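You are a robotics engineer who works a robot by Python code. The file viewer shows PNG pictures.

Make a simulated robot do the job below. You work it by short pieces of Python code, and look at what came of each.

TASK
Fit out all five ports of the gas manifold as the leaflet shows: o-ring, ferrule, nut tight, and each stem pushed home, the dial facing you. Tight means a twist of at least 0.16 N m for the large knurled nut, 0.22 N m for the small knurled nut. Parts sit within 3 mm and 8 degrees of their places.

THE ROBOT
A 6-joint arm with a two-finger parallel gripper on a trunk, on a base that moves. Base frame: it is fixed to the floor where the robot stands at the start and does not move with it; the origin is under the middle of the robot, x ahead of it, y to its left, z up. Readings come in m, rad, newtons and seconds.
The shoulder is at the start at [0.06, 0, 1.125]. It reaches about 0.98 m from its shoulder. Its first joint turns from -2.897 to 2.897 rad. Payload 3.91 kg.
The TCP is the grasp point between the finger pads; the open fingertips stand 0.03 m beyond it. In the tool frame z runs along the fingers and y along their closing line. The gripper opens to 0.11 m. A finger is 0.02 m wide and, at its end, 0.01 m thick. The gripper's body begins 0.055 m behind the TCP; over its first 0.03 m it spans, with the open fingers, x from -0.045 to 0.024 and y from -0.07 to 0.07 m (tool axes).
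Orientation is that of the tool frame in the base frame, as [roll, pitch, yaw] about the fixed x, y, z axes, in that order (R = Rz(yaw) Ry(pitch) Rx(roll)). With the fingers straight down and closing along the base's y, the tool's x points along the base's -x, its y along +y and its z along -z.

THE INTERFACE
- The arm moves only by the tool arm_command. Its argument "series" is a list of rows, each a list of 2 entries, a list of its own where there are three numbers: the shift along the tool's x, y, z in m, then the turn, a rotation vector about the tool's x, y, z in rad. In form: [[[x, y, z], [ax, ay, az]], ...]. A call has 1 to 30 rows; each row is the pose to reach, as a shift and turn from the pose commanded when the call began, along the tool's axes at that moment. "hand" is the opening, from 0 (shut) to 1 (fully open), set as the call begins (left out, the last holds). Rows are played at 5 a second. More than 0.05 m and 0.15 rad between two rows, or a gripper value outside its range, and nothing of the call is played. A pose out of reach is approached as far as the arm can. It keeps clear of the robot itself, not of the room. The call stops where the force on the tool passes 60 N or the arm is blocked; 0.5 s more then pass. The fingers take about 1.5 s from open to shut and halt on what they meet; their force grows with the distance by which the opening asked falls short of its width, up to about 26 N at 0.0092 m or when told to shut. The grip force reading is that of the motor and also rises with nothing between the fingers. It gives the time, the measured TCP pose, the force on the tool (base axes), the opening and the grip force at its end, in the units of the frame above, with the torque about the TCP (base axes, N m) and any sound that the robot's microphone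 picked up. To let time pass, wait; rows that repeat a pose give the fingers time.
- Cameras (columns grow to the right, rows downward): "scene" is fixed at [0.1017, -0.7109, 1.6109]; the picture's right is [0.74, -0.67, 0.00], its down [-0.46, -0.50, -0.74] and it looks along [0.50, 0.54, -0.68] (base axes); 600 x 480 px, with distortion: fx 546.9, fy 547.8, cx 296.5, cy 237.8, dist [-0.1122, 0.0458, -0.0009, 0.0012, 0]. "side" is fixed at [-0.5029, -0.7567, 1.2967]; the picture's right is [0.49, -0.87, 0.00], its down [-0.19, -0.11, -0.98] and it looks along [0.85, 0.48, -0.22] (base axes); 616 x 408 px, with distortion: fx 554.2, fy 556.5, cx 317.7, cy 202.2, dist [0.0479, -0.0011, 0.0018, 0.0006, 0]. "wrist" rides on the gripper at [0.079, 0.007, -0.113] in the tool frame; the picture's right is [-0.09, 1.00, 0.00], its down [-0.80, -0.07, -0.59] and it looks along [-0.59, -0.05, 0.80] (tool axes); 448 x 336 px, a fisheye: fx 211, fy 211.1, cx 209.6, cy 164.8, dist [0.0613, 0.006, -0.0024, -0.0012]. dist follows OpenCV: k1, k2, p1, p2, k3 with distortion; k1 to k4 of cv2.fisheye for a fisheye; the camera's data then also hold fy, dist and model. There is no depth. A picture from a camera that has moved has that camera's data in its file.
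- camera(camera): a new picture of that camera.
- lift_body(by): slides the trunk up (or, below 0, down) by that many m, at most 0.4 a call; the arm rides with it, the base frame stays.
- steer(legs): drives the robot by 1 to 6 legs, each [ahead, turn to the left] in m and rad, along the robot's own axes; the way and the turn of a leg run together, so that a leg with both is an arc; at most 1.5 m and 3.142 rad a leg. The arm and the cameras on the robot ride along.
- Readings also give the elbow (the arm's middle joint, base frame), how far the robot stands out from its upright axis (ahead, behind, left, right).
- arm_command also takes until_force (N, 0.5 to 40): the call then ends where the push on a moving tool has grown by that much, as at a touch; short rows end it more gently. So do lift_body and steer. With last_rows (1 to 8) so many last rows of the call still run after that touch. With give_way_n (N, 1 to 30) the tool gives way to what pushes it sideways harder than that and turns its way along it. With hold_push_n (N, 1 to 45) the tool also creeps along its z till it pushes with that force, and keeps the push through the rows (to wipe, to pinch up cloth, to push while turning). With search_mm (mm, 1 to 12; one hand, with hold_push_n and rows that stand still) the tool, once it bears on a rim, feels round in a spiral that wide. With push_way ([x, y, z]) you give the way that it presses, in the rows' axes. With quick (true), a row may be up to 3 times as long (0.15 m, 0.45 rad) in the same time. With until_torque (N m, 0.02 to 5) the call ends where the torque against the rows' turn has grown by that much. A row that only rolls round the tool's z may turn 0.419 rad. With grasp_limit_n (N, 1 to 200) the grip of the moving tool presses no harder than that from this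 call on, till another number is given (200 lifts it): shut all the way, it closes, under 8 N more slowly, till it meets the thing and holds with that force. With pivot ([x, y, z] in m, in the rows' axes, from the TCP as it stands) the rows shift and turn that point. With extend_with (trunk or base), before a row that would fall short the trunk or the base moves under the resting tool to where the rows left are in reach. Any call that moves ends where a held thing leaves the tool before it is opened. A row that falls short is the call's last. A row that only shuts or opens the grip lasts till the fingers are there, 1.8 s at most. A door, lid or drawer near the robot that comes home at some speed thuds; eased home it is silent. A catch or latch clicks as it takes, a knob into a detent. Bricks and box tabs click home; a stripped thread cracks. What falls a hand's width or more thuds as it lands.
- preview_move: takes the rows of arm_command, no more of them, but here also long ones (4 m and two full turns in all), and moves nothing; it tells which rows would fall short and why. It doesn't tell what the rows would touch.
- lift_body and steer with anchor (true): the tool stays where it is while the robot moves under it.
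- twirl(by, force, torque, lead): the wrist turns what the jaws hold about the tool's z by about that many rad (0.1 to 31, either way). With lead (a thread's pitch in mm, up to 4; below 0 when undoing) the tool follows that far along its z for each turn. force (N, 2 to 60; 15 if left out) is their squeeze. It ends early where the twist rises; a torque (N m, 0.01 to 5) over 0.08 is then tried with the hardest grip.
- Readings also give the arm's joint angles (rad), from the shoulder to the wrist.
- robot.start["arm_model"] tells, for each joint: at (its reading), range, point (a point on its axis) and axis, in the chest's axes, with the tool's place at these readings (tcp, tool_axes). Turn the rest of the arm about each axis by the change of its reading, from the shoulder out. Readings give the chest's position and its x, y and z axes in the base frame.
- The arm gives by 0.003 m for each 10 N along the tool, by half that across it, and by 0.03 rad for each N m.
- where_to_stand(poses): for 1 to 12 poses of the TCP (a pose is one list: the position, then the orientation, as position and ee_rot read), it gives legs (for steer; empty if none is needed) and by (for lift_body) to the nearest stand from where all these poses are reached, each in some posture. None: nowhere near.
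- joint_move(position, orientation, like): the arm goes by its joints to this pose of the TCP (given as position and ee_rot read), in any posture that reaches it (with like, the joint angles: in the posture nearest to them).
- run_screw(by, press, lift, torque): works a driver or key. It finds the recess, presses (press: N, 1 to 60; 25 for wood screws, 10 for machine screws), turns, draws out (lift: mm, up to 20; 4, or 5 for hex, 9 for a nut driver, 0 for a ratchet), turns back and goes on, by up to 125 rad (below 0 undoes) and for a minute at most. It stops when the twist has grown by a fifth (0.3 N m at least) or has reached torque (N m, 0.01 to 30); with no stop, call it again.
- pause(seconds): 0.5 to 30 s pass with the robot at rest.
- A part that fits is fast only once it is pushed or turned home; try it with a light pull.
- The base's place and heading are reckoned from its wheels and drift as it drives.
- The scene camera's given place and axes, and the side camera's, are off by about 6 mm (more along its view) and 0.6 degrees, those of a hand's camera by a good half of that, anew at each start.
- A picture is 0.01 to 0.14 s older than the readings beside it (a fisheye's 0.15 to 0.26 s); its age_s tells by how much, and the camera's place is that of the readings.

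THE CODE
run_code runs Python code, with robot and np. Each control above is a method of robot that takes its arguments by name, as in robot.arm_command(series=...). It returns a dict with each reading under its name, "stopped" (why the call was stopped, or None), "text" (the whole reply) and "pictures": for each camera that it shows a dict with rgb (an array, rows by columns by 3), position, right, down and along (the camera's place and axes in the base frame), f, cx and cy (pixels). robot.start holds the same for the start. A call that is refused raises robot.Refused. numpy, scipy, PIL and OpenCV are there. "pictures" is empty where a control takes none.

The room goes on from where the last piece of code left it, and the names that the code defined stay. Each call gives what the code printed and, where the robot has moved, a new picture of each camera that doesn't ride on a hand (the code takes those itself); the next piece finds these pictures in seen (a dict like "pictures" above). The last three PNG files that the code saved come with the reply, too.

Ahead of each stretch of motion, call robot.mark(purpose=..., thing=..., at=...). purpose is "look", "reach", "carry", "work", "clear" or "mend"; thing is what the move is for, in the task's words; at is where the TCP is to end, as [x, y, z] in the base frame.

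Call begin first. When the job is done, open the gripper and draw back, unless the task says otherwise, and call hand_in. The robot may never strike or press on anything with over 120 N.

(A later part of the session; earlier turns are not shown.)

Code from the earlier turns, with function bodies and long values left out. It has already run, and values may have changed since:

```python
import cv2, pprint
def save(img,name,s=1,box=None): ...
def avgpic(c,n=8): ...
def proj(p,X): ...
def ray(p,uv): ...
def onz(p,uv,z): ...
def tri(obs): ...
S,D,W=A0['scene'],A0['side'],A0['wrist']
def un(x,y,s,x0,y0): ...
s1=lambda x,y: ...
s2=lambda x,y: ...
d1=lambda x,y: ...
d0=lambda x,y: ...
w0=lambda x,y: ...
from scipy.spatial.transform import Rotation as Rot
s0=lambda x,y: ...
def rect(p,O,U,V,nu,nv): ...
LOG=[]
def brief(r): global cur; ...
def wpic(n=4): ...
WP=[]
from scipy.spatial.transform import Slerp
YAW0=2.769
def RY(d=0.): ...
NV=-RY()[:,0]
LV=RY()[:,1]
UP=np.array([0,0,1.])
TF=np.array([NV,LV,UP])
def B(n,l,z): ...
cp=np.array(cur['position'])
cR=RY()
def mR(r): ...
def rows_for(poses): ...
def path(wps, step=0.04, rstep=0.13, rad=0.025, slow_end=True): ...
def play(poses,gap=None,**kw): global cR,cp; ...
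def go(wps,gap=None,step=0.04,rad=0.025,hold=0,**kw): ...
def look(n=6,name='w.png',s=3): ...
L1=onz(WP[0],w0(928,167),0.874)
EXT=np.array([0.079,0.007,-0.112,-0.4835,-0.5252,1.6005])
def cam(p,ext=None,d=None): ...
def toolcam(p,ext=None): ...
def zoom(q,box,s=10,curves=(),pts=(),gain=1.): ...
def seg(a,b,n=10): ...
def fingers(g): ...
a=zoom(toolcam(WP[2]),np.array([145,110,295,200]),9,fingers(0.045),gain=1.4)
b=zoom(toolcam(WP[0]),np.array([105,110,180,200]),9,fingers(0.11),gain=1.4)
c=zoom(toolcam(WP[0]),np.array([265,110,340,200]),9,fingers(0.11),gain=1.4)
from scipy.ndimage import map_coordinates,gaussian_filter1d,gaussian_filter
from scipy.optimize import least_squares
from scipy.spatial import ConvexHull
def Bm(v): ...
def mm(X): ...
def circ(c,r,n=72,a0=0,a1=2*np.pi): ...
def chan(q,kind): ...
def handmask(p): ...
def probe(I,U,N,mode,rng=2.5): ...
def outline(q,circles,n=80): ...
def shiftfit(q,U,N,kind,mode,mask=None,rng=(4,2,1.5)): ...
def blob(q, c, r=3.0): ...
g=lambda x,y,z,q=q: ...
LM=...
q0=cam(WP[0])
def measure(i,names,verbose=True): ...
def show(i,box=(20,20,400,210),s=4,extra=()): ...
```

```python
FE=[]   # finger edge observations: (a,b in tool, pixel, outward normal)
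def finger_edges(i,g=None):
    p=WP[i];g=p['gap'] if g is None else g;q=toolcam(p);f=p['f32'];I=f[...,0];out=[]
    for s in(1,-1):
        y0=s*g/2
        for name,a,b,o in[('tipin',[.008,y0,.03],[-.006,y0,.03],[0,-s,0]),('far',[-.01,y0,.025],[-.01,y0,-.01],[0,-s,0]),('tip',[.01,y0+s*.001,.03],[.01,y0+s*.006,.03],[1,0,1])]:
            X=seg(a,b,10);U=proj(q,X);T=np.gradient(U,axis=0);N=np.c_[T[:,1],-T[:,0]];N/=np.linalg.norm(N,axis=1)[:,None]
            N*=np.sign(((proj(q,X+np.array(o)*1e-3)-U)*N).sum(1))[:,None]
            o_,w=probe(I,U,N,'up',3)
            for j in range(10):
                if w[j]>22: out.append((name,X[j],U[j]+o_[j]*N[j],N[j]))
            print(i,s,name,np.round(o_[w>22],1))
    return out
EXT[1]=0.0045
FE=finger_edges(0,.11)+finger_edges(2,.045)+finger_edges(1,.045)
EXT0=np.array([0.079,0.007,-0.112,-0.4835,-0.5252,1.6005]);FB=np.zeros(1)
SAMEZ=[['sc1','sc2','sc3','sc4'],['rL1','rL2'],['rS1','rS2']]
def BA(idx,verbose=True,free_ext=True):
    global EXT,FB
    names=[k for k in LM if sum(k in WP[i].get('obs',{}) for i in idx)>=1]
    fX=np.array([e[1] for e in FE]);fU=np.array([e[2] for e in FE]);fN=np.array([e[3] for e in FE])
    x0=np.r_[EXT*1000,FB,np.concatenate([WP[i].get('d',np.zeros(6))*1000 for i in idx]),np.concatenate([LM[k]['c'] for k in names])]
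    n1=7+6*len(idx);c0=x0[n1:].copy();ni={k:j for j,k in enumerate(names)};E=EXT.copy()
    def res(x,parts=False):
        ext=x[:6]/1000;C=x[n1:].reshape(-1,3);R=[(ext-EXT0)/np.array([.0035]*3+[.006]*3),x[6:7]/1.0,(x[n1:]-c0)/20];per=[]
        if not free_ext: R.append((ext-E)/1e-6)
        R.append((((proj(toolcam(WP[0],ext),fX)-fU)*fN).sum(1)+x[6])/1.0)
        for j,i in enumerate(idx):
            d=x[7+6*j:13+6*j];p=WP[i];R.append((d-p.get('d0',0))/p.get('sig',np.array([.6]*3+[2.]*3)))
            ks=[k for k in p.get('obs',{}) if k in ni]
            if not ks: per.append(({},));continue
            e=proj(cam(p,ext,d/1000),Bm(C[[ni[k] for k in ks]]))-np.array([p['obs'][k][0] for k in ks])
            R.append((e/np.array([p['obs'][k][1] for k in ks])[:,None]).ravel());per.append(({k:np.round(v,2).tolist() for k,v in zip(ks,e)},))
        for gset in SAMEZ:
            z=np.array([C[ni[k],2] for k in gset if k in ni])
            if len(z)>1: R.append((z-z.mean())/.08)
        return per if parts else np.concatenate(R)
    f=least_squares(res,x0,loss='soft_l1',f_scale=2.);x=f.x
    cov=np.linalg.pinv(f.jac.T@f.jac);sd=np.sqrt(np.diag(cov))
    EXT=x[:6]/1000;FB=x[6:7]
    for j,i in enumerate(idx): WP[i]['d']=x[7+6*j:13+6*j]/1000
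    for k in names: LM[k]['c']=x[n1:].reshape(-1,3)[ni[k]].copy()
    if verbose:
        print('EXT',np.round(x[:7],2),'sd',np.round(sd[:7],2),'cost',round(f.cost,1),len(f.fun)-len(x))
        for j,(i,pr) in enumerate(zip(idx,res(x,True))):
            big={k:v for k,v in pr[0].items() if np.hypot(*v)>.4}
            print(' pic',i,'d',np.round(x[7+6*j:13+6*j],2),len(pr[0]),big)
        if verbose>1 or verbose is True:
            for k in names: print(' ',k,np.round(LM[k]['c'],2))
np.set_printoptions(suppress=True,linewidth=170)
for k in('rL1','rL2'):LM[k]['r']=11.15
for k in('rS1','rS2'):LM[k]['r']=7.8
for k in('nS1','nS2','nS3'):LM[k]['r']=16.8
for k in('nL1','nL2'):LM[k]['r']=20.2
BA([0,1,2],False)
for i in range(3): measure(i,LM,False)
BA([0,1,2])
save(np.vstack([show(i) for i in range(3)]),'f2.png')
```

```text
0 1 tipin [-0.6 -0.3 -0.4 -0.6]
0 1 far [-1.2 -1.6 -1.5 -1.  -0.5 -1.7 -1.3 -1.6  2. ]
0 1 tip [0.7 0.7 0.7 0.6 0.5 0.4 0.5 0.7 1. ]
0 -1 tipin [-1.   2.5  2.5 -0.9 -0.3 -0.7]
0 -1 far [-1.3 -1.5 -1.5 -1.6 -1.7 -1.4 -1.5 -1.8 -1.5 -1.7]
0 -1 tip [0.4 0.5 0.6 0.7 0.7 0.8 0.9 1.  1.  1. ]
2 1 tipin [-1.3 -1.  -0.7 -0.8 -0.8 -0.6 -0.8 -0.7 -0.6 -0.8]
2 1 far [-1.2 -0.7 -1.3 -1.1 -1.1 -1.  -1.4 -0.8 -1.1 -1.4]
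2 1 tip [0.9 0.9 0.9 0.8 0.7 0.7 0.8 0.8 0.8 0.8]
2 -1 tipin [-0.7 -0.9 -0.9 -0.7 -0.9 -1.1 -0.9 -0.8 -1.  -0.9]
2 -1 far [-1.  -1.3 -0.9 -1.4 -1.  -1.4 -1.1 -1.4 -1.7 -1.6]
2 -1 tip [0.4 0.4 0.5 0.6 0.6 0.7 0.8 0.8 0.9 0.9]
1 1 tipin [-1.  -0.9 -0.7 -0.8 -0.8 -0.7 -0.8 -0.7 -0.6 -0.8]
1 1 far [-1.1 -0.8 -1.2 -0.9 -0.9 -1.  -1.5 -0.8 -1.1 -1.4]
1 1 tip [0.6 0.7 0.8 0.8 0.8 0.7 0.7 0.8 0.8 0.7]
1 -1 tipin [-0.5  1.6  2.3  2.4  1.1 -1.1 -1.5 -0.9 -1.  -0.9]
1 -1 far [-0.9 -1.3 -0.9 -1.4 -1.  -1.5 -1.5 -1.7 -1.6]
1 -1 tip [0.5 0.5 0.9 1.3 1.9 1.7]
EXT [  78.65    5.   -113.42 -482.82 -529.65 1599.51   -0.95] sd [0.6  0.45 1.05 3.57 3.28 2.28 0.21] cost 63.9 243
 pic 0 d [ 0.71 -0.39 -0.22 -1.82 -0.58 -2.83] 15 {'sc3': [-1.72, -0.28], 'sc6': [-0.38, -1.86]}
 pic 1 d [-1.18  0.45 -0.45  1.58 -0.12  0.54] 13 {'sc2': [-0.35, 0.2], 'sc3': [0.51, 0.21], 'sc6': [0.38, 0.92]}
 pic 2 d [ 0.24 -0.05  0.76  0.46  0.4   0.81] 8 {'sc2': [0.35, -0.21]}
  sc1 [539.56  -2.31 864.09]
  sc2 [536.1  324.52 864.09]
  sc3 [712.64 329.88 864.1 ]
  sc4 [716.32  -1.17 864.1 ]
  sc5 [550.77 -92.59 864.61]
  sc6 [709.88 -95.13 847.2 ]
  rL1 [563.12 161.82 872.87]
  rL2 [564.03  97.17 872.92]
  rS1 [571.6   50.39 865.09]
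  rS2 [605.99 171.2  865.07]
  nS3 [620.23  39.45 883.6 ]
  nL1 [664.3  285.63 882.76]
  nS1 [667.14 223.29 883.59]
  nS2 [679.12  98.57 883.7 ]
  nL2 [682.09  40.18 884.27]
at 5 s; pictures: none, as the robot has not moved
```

View /workdir/runs/start0/f2.png

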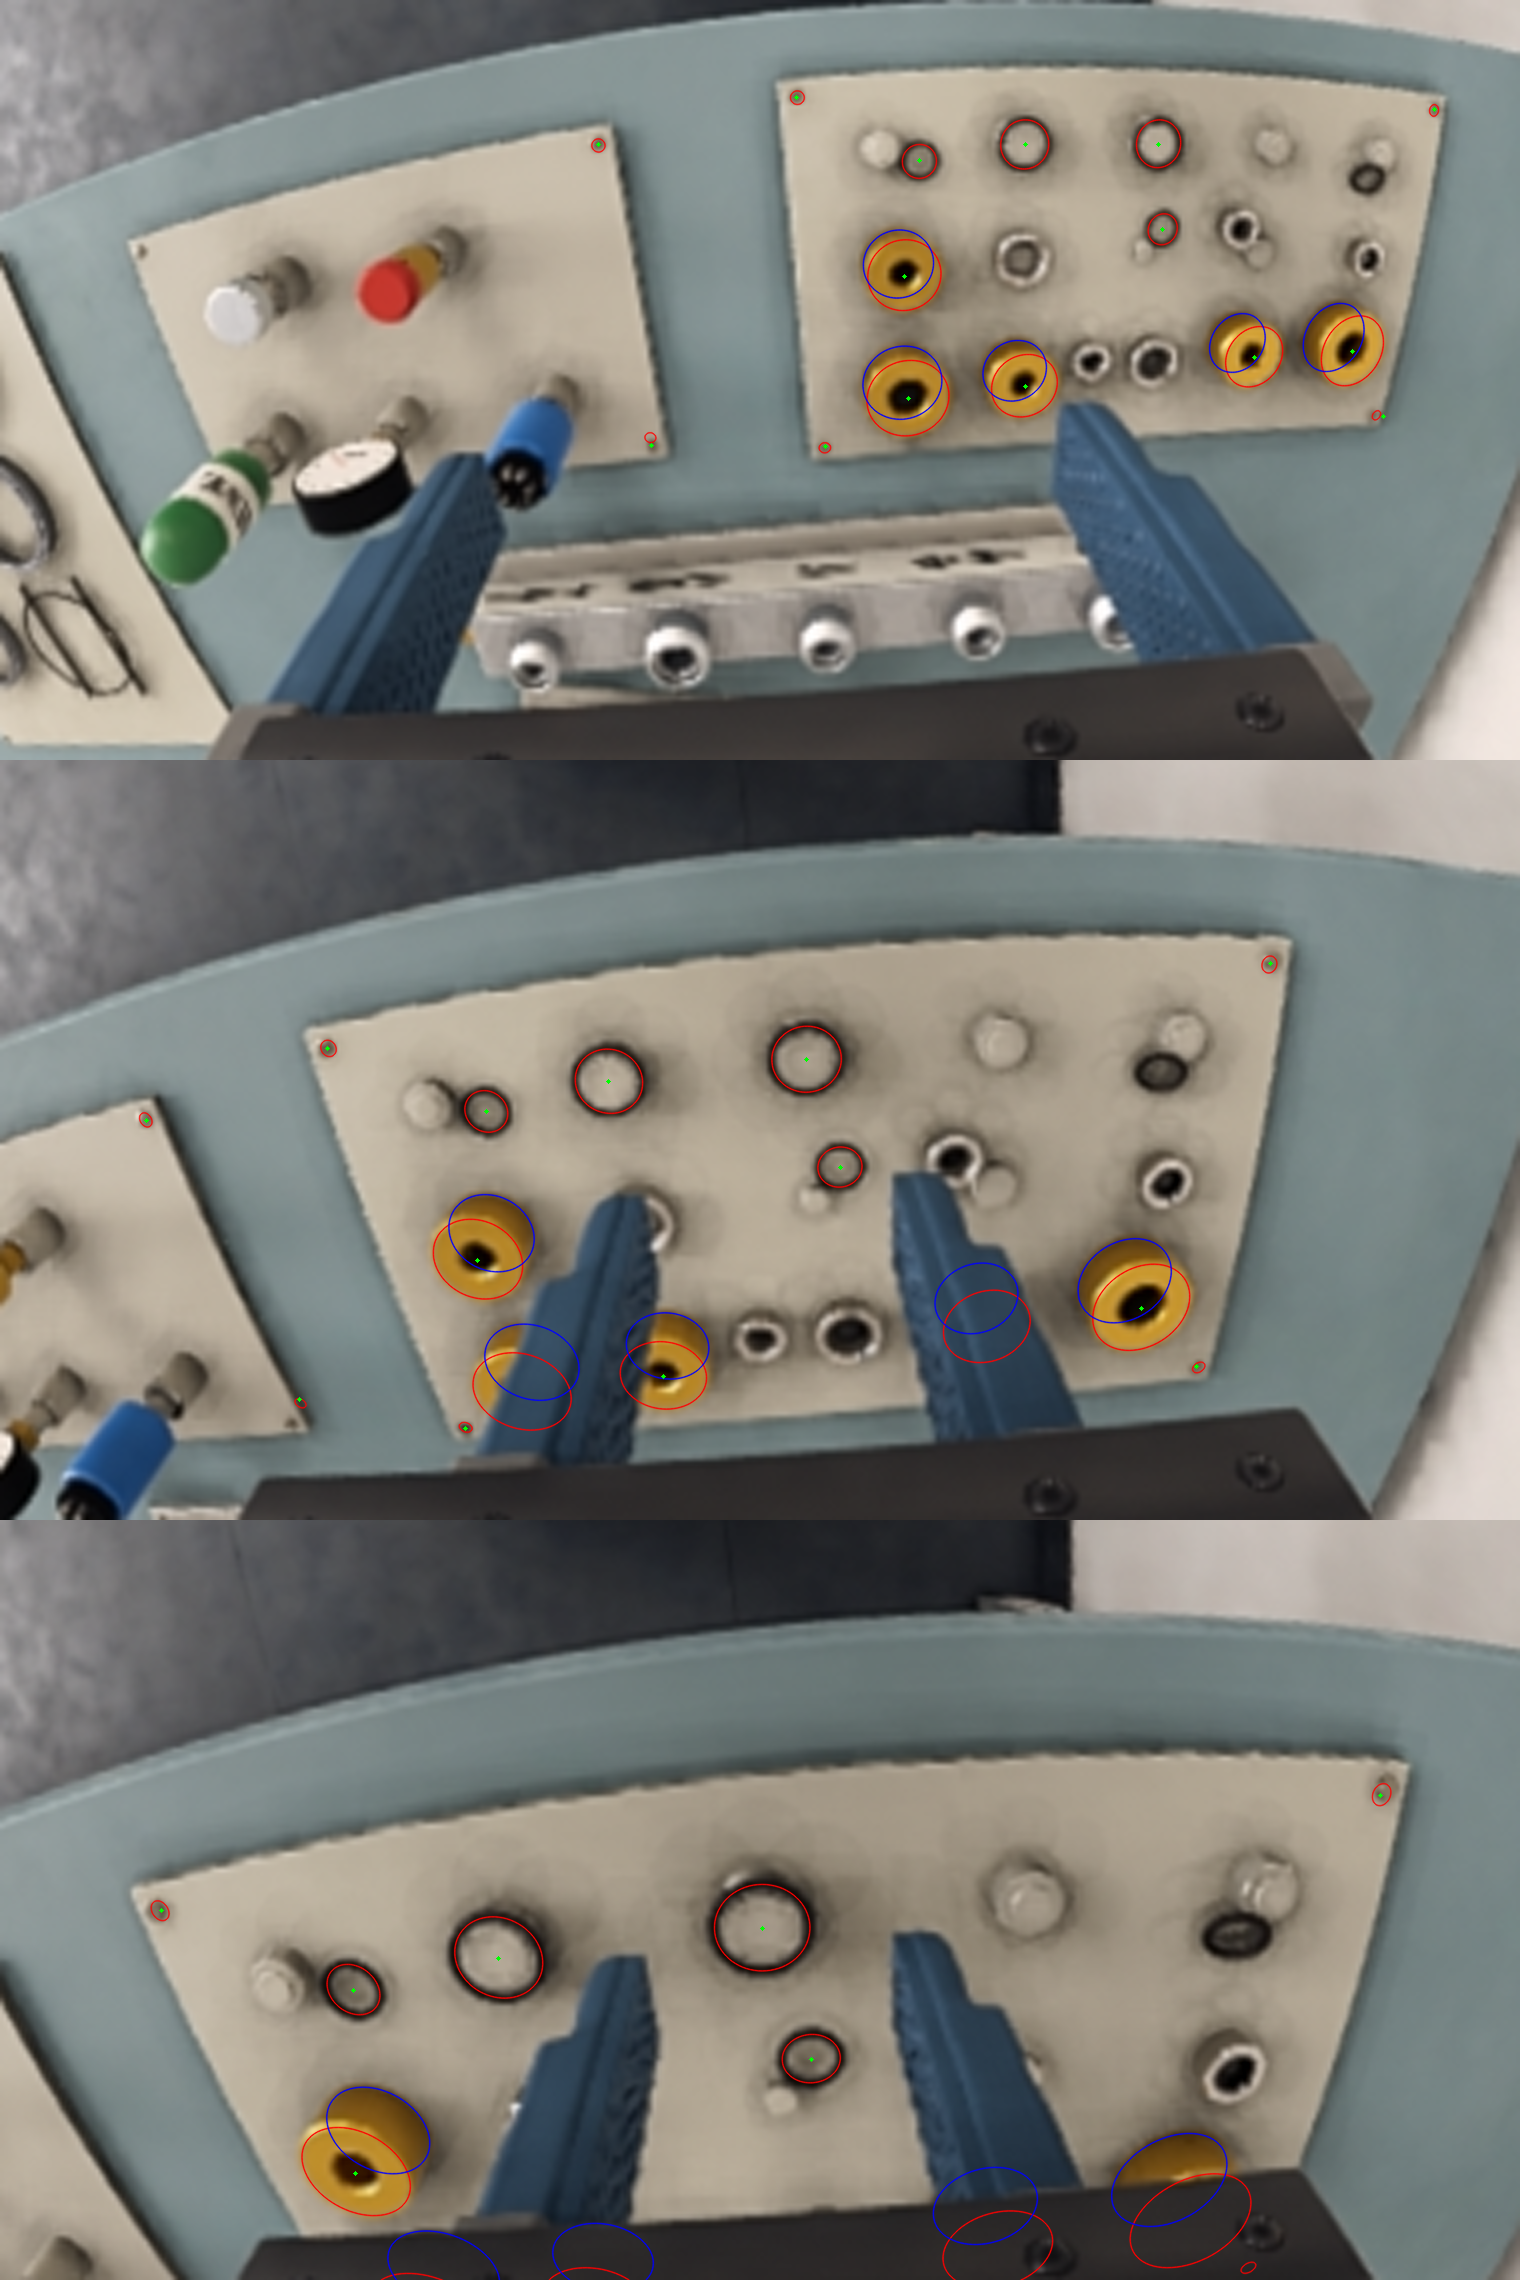

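```python
LM['sc6']['c']=mm(onz(cam(WP[1]),w0(280,557),0.8641))
def blob(q,c,r=3.):
    u=proj(q,Bm(c))[0];I=chan(q,'gray');J=gaussian_filter(I,1.0)-gaussian_filter(I,2.2)
    g=np.arange(-1.5,1.51,.05);X,Y=np.meshgrid(g,g);v=map_coordinates(J,[u[1]+Y,u[0]+X],order=3);i=v.argmin()
    o=np.array([X.flat[i],Y.flat[i]])
    return u+o if abs(o).max()<1.45 else None
def measure(i,names,verbose=False):
    p=WP[i];q=cam(p);m=handmask(p);ob=p.setdefault('obs',{})
    names=[k for k in names if i<LM[k].get('gone',9999) and i>=LM[k].get('since',0)]
    for k in sorted(names,key=lambda k:LM[k]['t']=='blob'):
        L=LM[k];u=proj(q,Bm(L['c']))[0];ob.pop(k,None)
        if not(12<u[0]<420 and 8<u[1]<330) or m[int(u[1]),int(u[0])]: continue
        if L['t']=='blob':
            b=blob(q,L['c'])
            if b is not None: ob[k]=(b,0.3)
            continue
        if L['t']=='ring': U,N=outline(q,[(L['c'],L['r'])]);res=shiftfit(q,U,N,'gray','dark',m)
        elif L['t']=='nut': U,N=outline(q,[(L['c'],L['r']),(L['c']-[0,0,L['h']],L['r'])]);res=shiftfit(q,U,N,'yellow','down',m)
        else: continue
        if res is None or res[2]<.6: continue
        ob[k]=(u+res[0][:2],0.1 if L['t']=='ring' else 0.25)
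        sc=np.linalg.norm(Bm(L['c'])-q['position'])/211*1000
        if verbose: print(i,k,np.round(res[0],2),'r',round(L['r']+res[0][2]*sc,2),round(res[1],2),round(res[2],2))
for i in range(3): measure(i,LM)
SAMEZ=[['sc1','sc2','sc3','sc4','sc5','sc6'],['rL1','rL2'],['rS1','rS2']]
BA([0,1,2])
def locate(i=-1,verbose=True):
    # pose of one picture against the known landmarks
    i=i%len(WP);p=WP[i]
    for it in range(3):
        measure(i,LM);ks=list(p['obs'])
        if not ks: break
        X=Bm(np.array([LM[k]['c'] for k in ks]));U=np.array([p['obs'][k][0] for k in ks]);s=np.array([p['obs'][k][1] for k in ks])[:,None]
        f=least_squares(lambda d:np.r_[((proj(cam(p,None,d/1000),X)-U)/s).ravel(),(d-p.get('d0',0))/p.get('sig',np.array([.8]*3+[2.]*3))],np.zeros(6),loss='soft_l1',f_scale=2.);p['d']=f.x/1000
    if verbose and ks: print(' pic',i,'d',np.round(p['d']*1000,2),ks,'cost',round(f.cost,1),'TCP',np.round(mm(cam(p)['tp']),2))
    return cam(p)
def intool(q,c): return q['tR'].T@(Bm(c)-q['tp'])*1000
t=LM['rL1']['c']+[0,0,28]
robot.mark(purpose='reach',thing='large o-ring',at=Bm(t).tolist())
go([(Bm(t+[0,0,18]),RY()),(Bm(t),RY())],gap=0.034,step=0.015)
look(name=None);q=locate();print(intool(q,LM['rL1']['c']))
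save(show(-1,(100,80,330,200),6),'f.png')
```

```text
EXT [  78.52    4.97 -113.44 -482.18 -528.88 1599.5    -0.94] sd [0.59 0.44 1.04 3.53 3.1  2.27 0.21] cost 38.2 243
 pic 0 d [ 0.6  -0.34 -0.1  -1.63 -2.07 -1.12] 14 {'sc2': [-0.23, 0.33]}
 pic 1 d [-0.9   0.48 -0.63  1.18  1.2  -0.49] 13 {}
 pic 2 d [ 0.2  -0.11  0.78  0.62  0.52  0.7 ] 8 {'sc2': [0.35, -0.2]}
  sc1 [539.38  -2.14 864.37]
  sc2 [535.92 324.26 864.38]
  sc3 [711.39 327.89 864.38]
  sc4 [715.9   -0.92 864.38]
  sc5 [550.73 -92.72 864.38]
  sc6 [706.76 -91.36 864.38]
  rL1 [562.91 161.77 873.14]
  rL2 [563.82  97.23 873.18]
  rS1 [571.4   50.49 865.29]
  rS2 [605.69 171.15 865.29]
  nS3 [619.97  39.57 883.69]
  nL1 [663.06 284.58 884.15]
  nS1 [666.83 223.58 883.64]
  nS2 [678.64  98.66 883.95]
  nL2 [682.11  40.46 884.32]
clock:6.1 | position:[0.5826, -0.053, 0.8989] | ee_rot:[3.139, 0.0, 2.765] | wrist_force:[0.4, 0.0, 0.1] | ft_torque:[0.04, -0.02, -0.02] | finger_gap:0.0338 | gripper_force:0.1 | stopped:None
   >> joints allow a turn about the tool's z of: [2.618, -3.316]
   bench cmd [562.9 161.8 901.1] meas-cmd [-1.   0.9 -2.2] rot [-2.6 -0.   4. ]
pic 3 cam in cmd tool [  79.9    8.4 -112.5] in meas tool [  79.     7.5 -114.7] [-0.4808 -0.5259  1.5974]
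 pic 3 d [-0.48 -0.84 -0.97  3.06  1.81  0.49] ['rL1', 'rL2', 'rS1', 'rS2', 'sc1', 'sc2', 'sc6'] cost 9.8 TCP [562.43 160.94 900.17]
[-0.52515831  0.75575999 27.03298578]
at 6 s; pictures: scene, side, f.png
```

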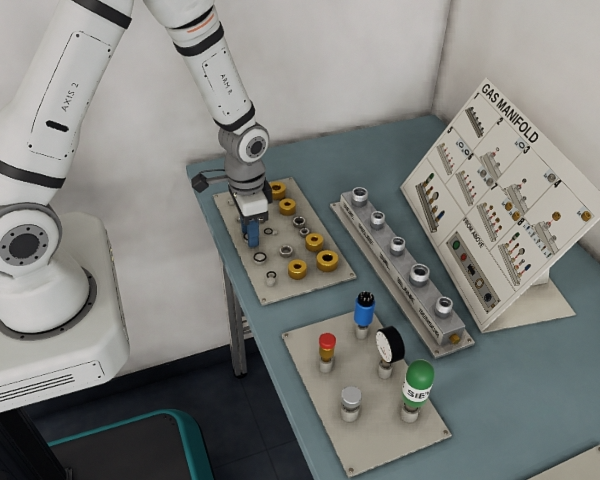

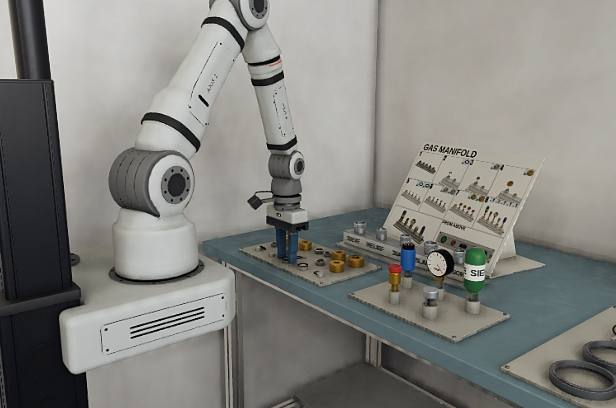

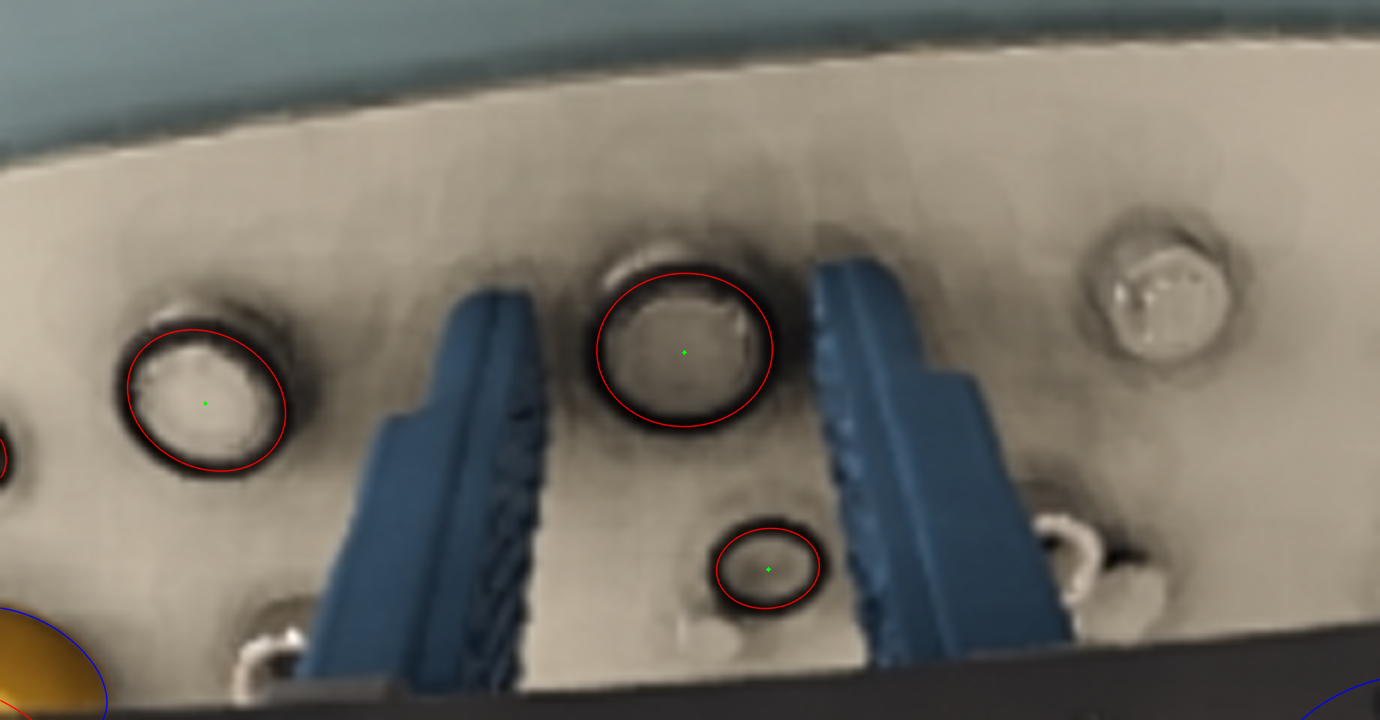

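```python
t=mm(cp)+[0.3,0.7,0.9]
play([(Bm(t),RY())]*6,gap=0.0,grasp_limit_n=10)
look(name=None);q=locate();print(intool(q,LM['rL1']['c']))
save(show(-1,(100,80,330,200),6),'f.png')
```

```text
clock:7.6 | position:[0.5836, -0.0524, 0.9021] | ee_rot:[3.139, -0.001, 2.765] | wrist_force:[-0.5, 0.2, 0.6] | ft_torque:[0.02, 0.01, 0.01] | finger_gap:0.0248 | gripper_force:10.1 | stopped:None
   >> mean force: [-0.01, -0.22, 0.3] / joints allow a turn about the tool's z of: [2.618, -3.316]
   bench cmd [563.2 162.5 902. ] meas-cmd [-0.6  1.2  0.1] rot [-2.6  1.   4. ]
pic 4 cam in cmd tool [  78.3    8.  -111.9] in meas tool [  77.8    6.8 -111.7] [-0.4824 -0.5255  1.5986]
 pic 4 d [-0.37 -0.7  -1.22  2.35  4.17 -1.45] ['rL1', 'rL2', 'rS1', 'rS2', 'sc1', 'sc2', 'sc6'] cost 24.8 TCP [562.84 161.78 900.81]
[-0.18210818 -0.06960542 27.67496688]
at 8 s; pictures: scene, side, f.png
```

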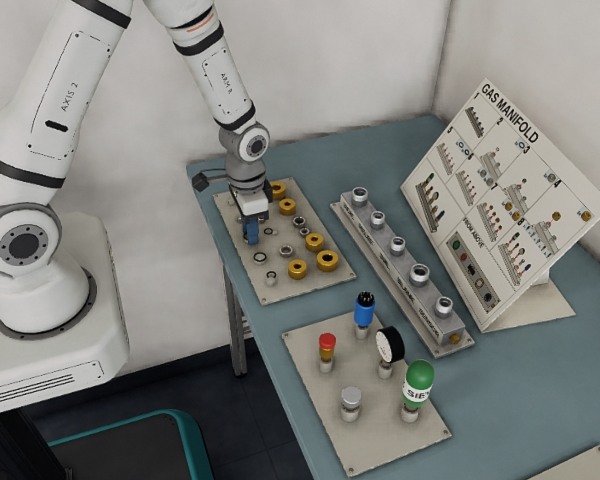

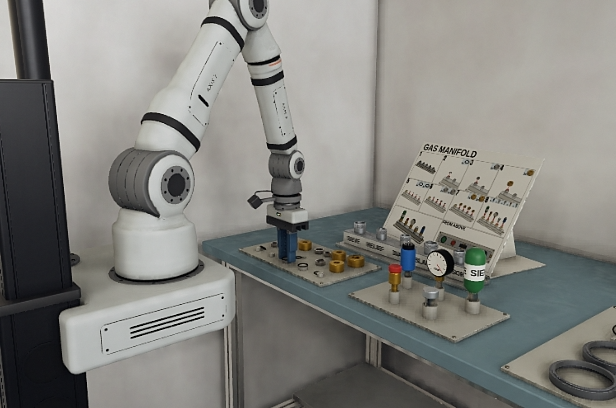

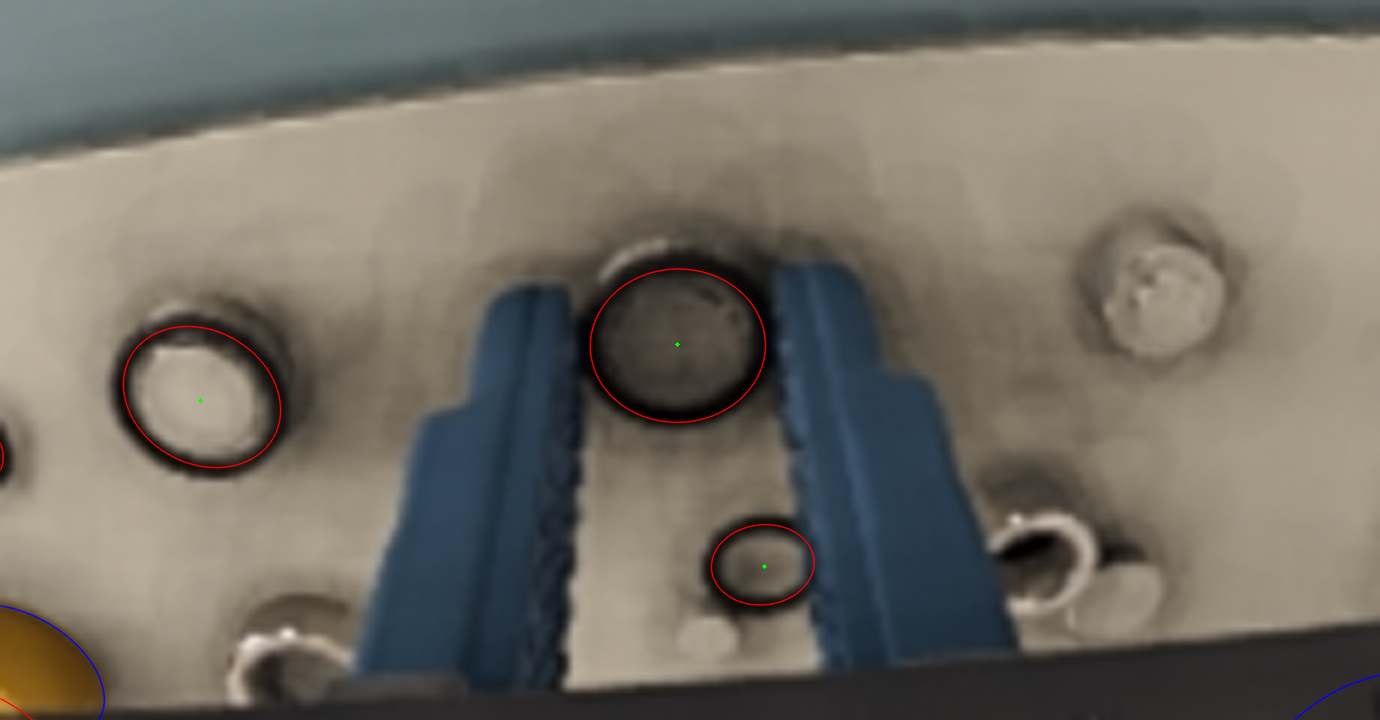

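```python
LM['rL1']['gone']=5
robot.mark(purpose='carry',thing='large o-ring',at=Bm([793,146,962]).tolist())
c=mm(cp)
go([(Bm(c+[0,0,45]),RY()),(Bm([700,152,1020]),RY()),(Bm([793,146,1020]),RY())],rad=0.04)
look(name=None);q=locate()
save(zoom(q,np.array([20,20,400,210]),4),'f.png')
```

```text
clock:9.8 | position:[0.791, -0.1517, 1.019] | ee_rot:[3.14, -0.002, 2.77] | wrist_force:[-0.3, 0.8, 0.3] | ft_torque:[0.0, -0.02, 0.02] | finger_gap:0.0248 | gripper_force:10.1 | stopped:None
   >> joints allow a turn about the tool's z of: [2.793, -3.142]
   bench cmd [ 793.  146. 1020.] meas-cmd [-1.   0.7 -1. ] rot [-1.6  2.  -1. ]
pic 5 cam in cmd tool [  80.     8.4 -112.3] in meas tool [  79.1    8.  -113.1] [-0.4811 -0.5246  1.5988]
 pic 5 d [-0.46 -0.58  0.01  0.01  0.43 -0.49] ['nL2', 'sc4', 'sc6'] cost 1.2 TCP [ 792.54  145.42 1020.01]
at 10 s; pictures: scene, side, f.png
```

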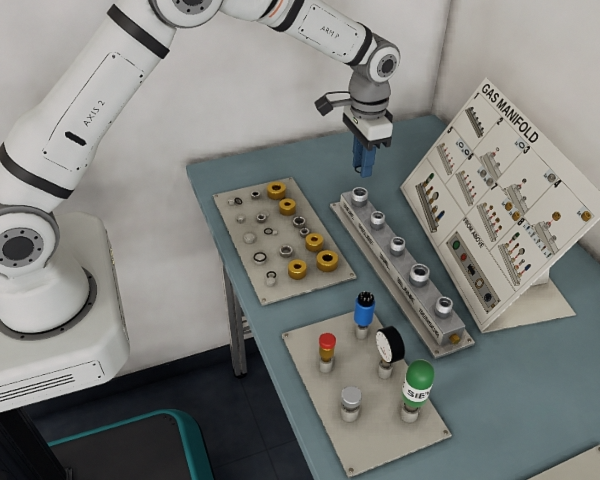

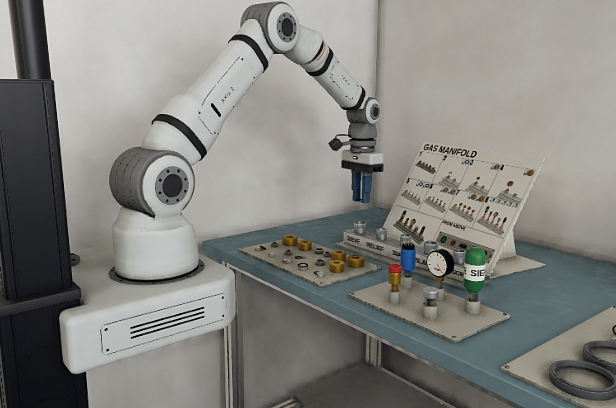

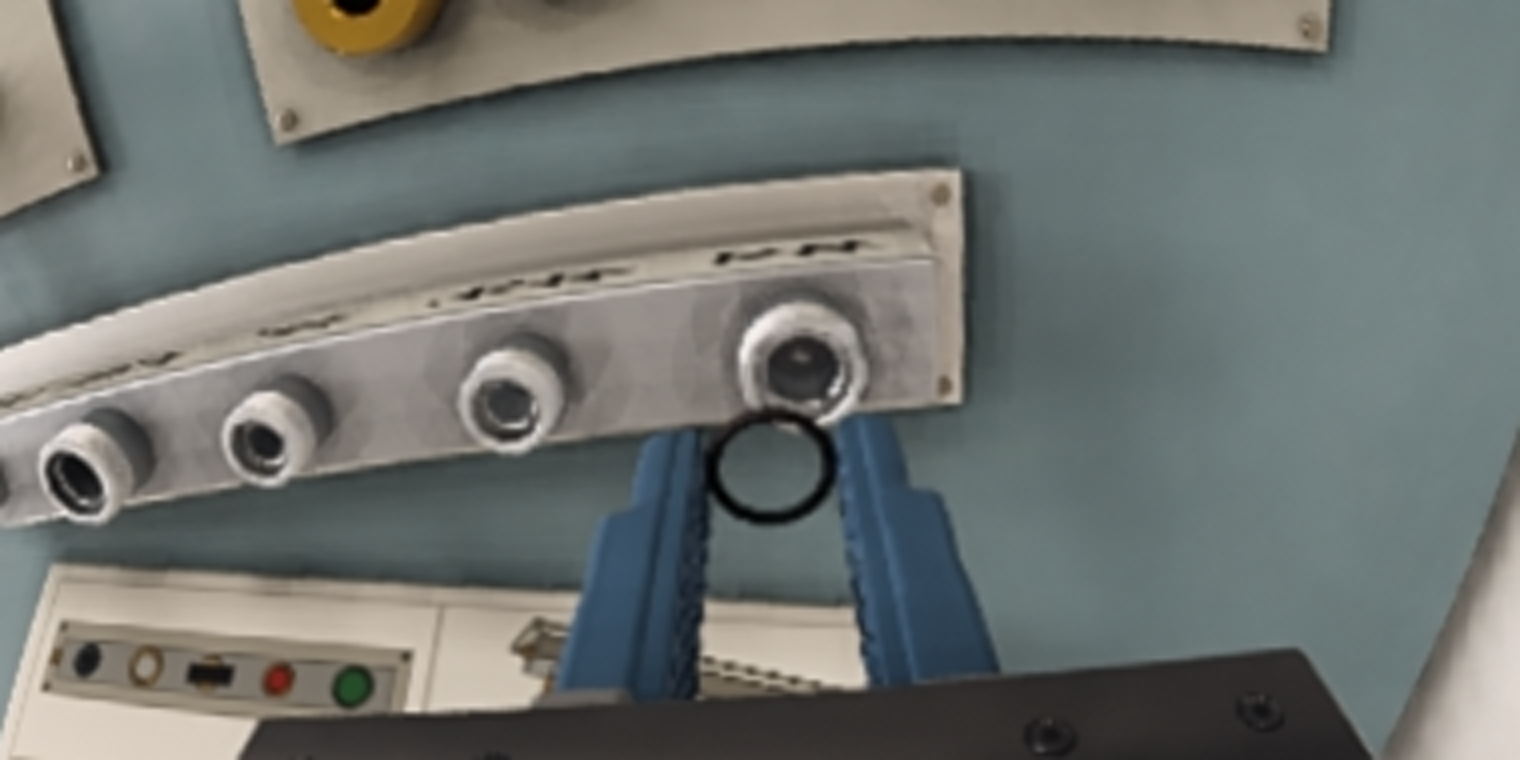

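```python
q=cam(WP[5])
a=zoom(q,np.array([190,85,250,155]),12);b=zoom(q,np.array([115,85,175,155]),12)
c_=zoom(q,np.array([20,105,110,155]),16)
save(np.vstack([np.hstack([b,a]),c_]),'f.png')
ims=[zoom(S,np.array([x-16,y-14,x+16,y+22]),15) for x,y in[(360,193),(378,216),(398,242),(420,272),(444,303)]]
ims2=[zoom(D,np.array([x-16,y-12,x+16,y+24]),15) for x,y in[(360,224),(381,230),(405,236),(431,244),(459,252)]]
save(np.vstack([np.hstack([ims[0],ims[1],ims[3]]),np.hstack([ims2[0],ims2[1],ims2[3]])]),'g.png')
```

```text
at 10 s; pictures: f.png, g.png
```

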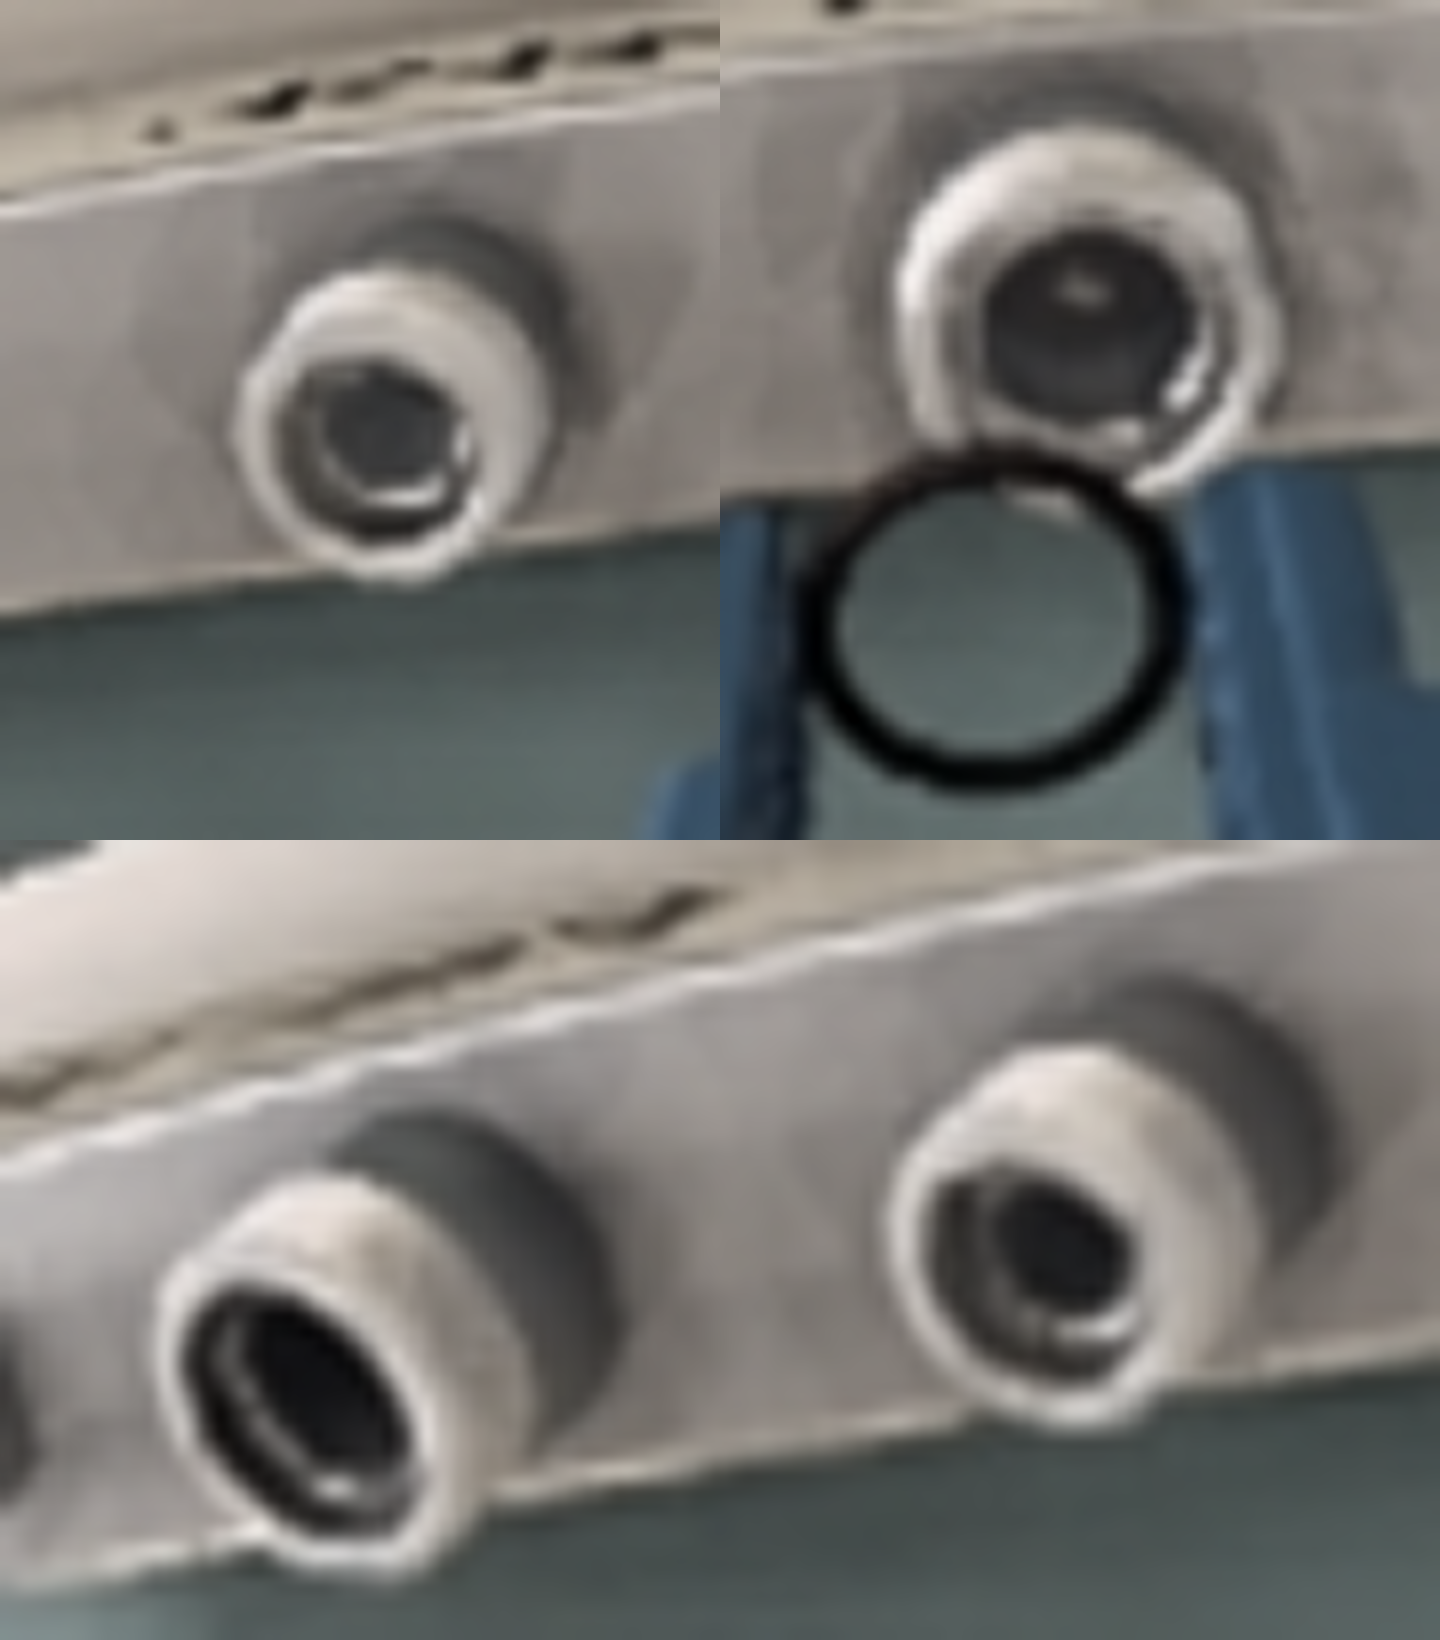

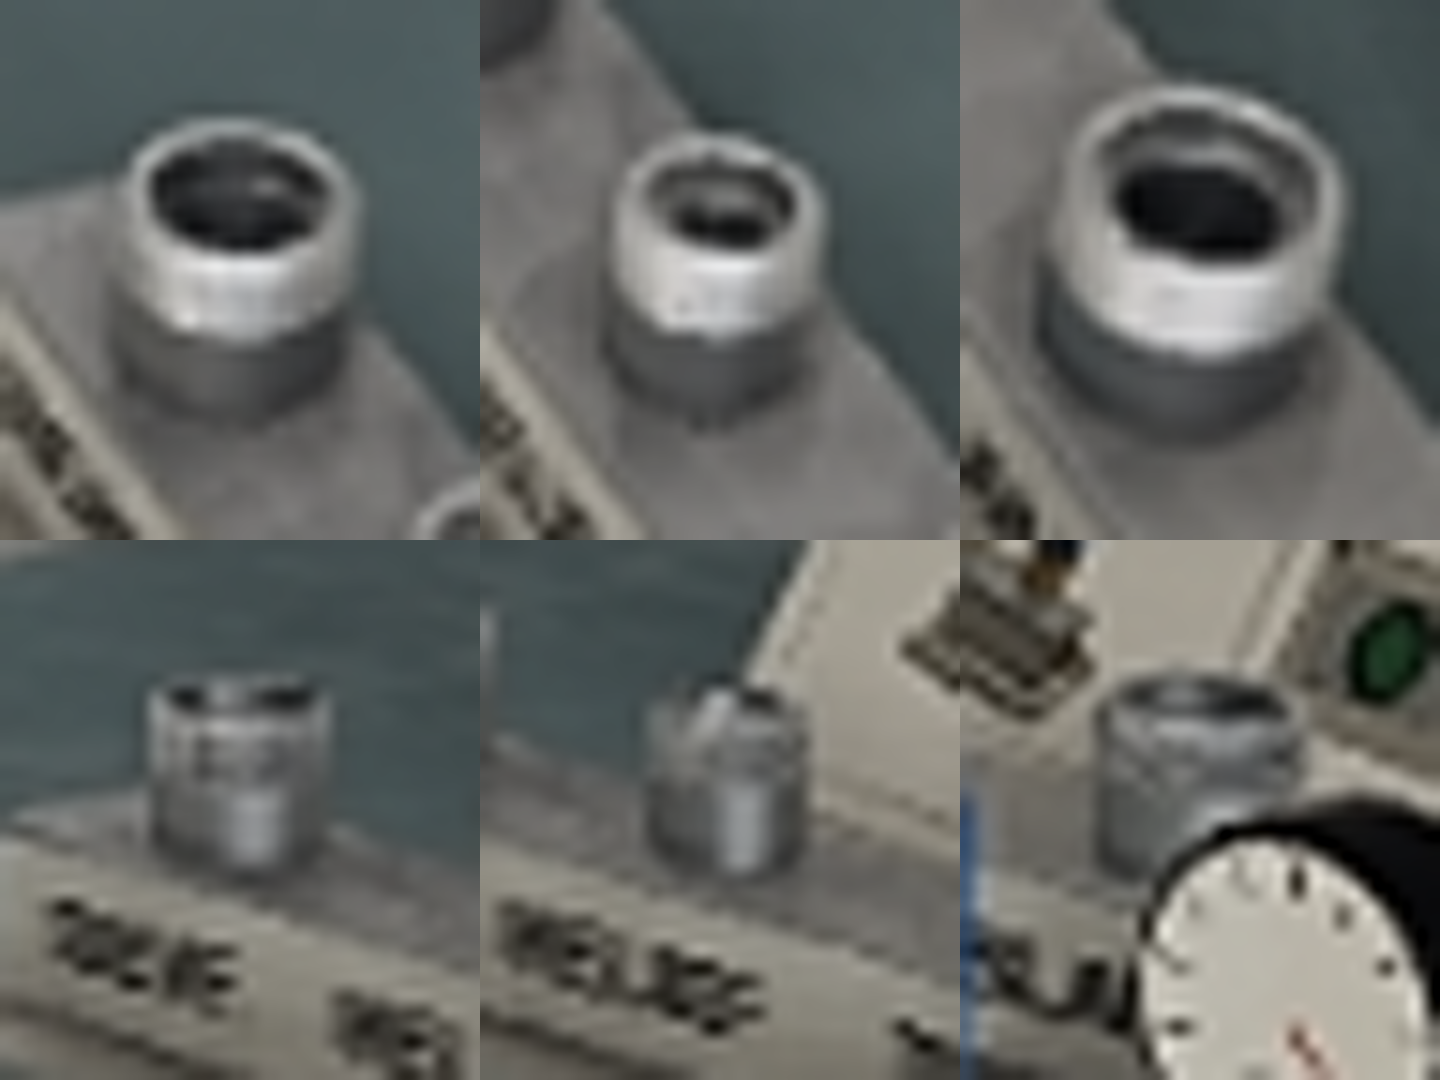

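```python
def nearest_normal(q,circles,U):
    V,N=outline(q,circles,300);j=np.argmin(((U[:,None]-V[None])**2).sum(2),1);return ((U-V[j])*N[j]).sum(1)
def edgepts(q,circles,kind,mode,mask=None,rng=2.,n=70,thr=8):
    U,N=outline(q,circles,n);I=chan(q,kind);o,w=probe(I,U,N,mode,rng)
    if mask is not None:
        ij=np.clip(np.round(U).astype(int),0,[I.shape[1]-1,I.shape[0]-1]);w=w*~mask[ij[:,1],ij[:,0]]
    ok=w>thr;return (U+o[:,None]*N)[ok],w[ok]
def heldmask(p,r,z=27.7,h=0):
    m=handmask(p).astype(np.uint8);q=toolcam(p);t=np.linspace(0,2*np.pi,60)
    U=np.vstack([proj(q,np.c_[r*np.cos(t),r*np.sin(t),0*t+zz]/1000) for zz in(z,z-h)])
    cv2.fillConvexPoly(m,cv2.convexHull(np.round(U).astype(np.int32)),1);return m>0
def fitport(q,c,R,rb,ht,mask,free_shape=True,rng=(3,2,1.5)):
    x=np.array([c[0],c[1],R,rb,ht],float);x0=x.copy()
    for r_ in rng:
        cc=np.array([x[0],x[1],c[2]])
        U1,w1=edgepts(q,[(cc,x[2]),(cc-[0,0,x[4]],x[2])],'gray','down',mask,r_)
        U2,w2=edgepts(q,[(cc,x[3])],'gray','up',mask,r_)
        def res(y):
            cc=np.array([y[0],y[1],c[2]])
            return np.r_[nearest_normal(q,[(cc,y[2]),(cc-[0,0,y[4]],y[2])],U1)/.3,nearest_normal(q,[(cc,y[3])],U2)/.3,(y[2:]-x0[2:])/(np.array([2,2,3]) if free_shape else np.array([.1,.1,.2]))]
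        f=least_squares(res,x,loss='cauchy',f_scale=1.,diff_step=None,x_scale=1.);x=f.x
    return x,np.sqrt(np.median(f.fun**2))*.3,len(U1),len(U2),np.vstack([U1,U2])
def drawpts(im,U,box,s,col=(0,255,0)):
    for u in U: cv2.circle(im,tuple(np.round((u-box[:2]+.5)*s-.5).astype(int)),2,col,-1)
    return im
q=cam(WP[5]);m=heldmask(WP[5],14.5)
f5=lambda x,y:un(x,y,4,20,20)
PS={1:'L',2:'S',3:'S',4:'L',5:'S'};SH={'L':[16.5,13,13],'S':[13.2,9.7,13]}
cs=[];UU=[]
for k,uv in{1:(803,373),2:(506,408),3:(263,446),4:(76,482)}.items():
    c=mm(onz(q,f5(*uv),.929));x,e,n1,n2,U=fitport(q,c,*SH[PS[k]],m);print(k,np.round(x,2),round(e,2),n1,n2)
    cc=np.array([x[0],x[1],929]);cs+=[(circ(cc,x[2]),(255,0,0)),(circ(cc,x[3]),(255,0,0)),(circ(cc-[0,0,x[4]],x[2]),(0,0,255))];UU.append(U)
    LM['p%d'%k]=dict(t='port',c=cc,r=x[2],size=PS[k])
box=np.array([20,85,250,160]);save(drawpts(zoom(q,box,7,cs),np.vstack(UU),box,7),'f.png')
```

```text
1 [799.78 153.37  16.42  13.1   10.  ] 0.2 50 54
2 [801.48  72.67  13.16   9.59  12.41] 0.19 70 69
3 [802.59  -8.08  13.17   9.62  12.32] 0.11 70 70
4 [803.74 -88.93  16.53  12.61  12.08] 0.1 69 70
at 10 s; pictures: f.png
```

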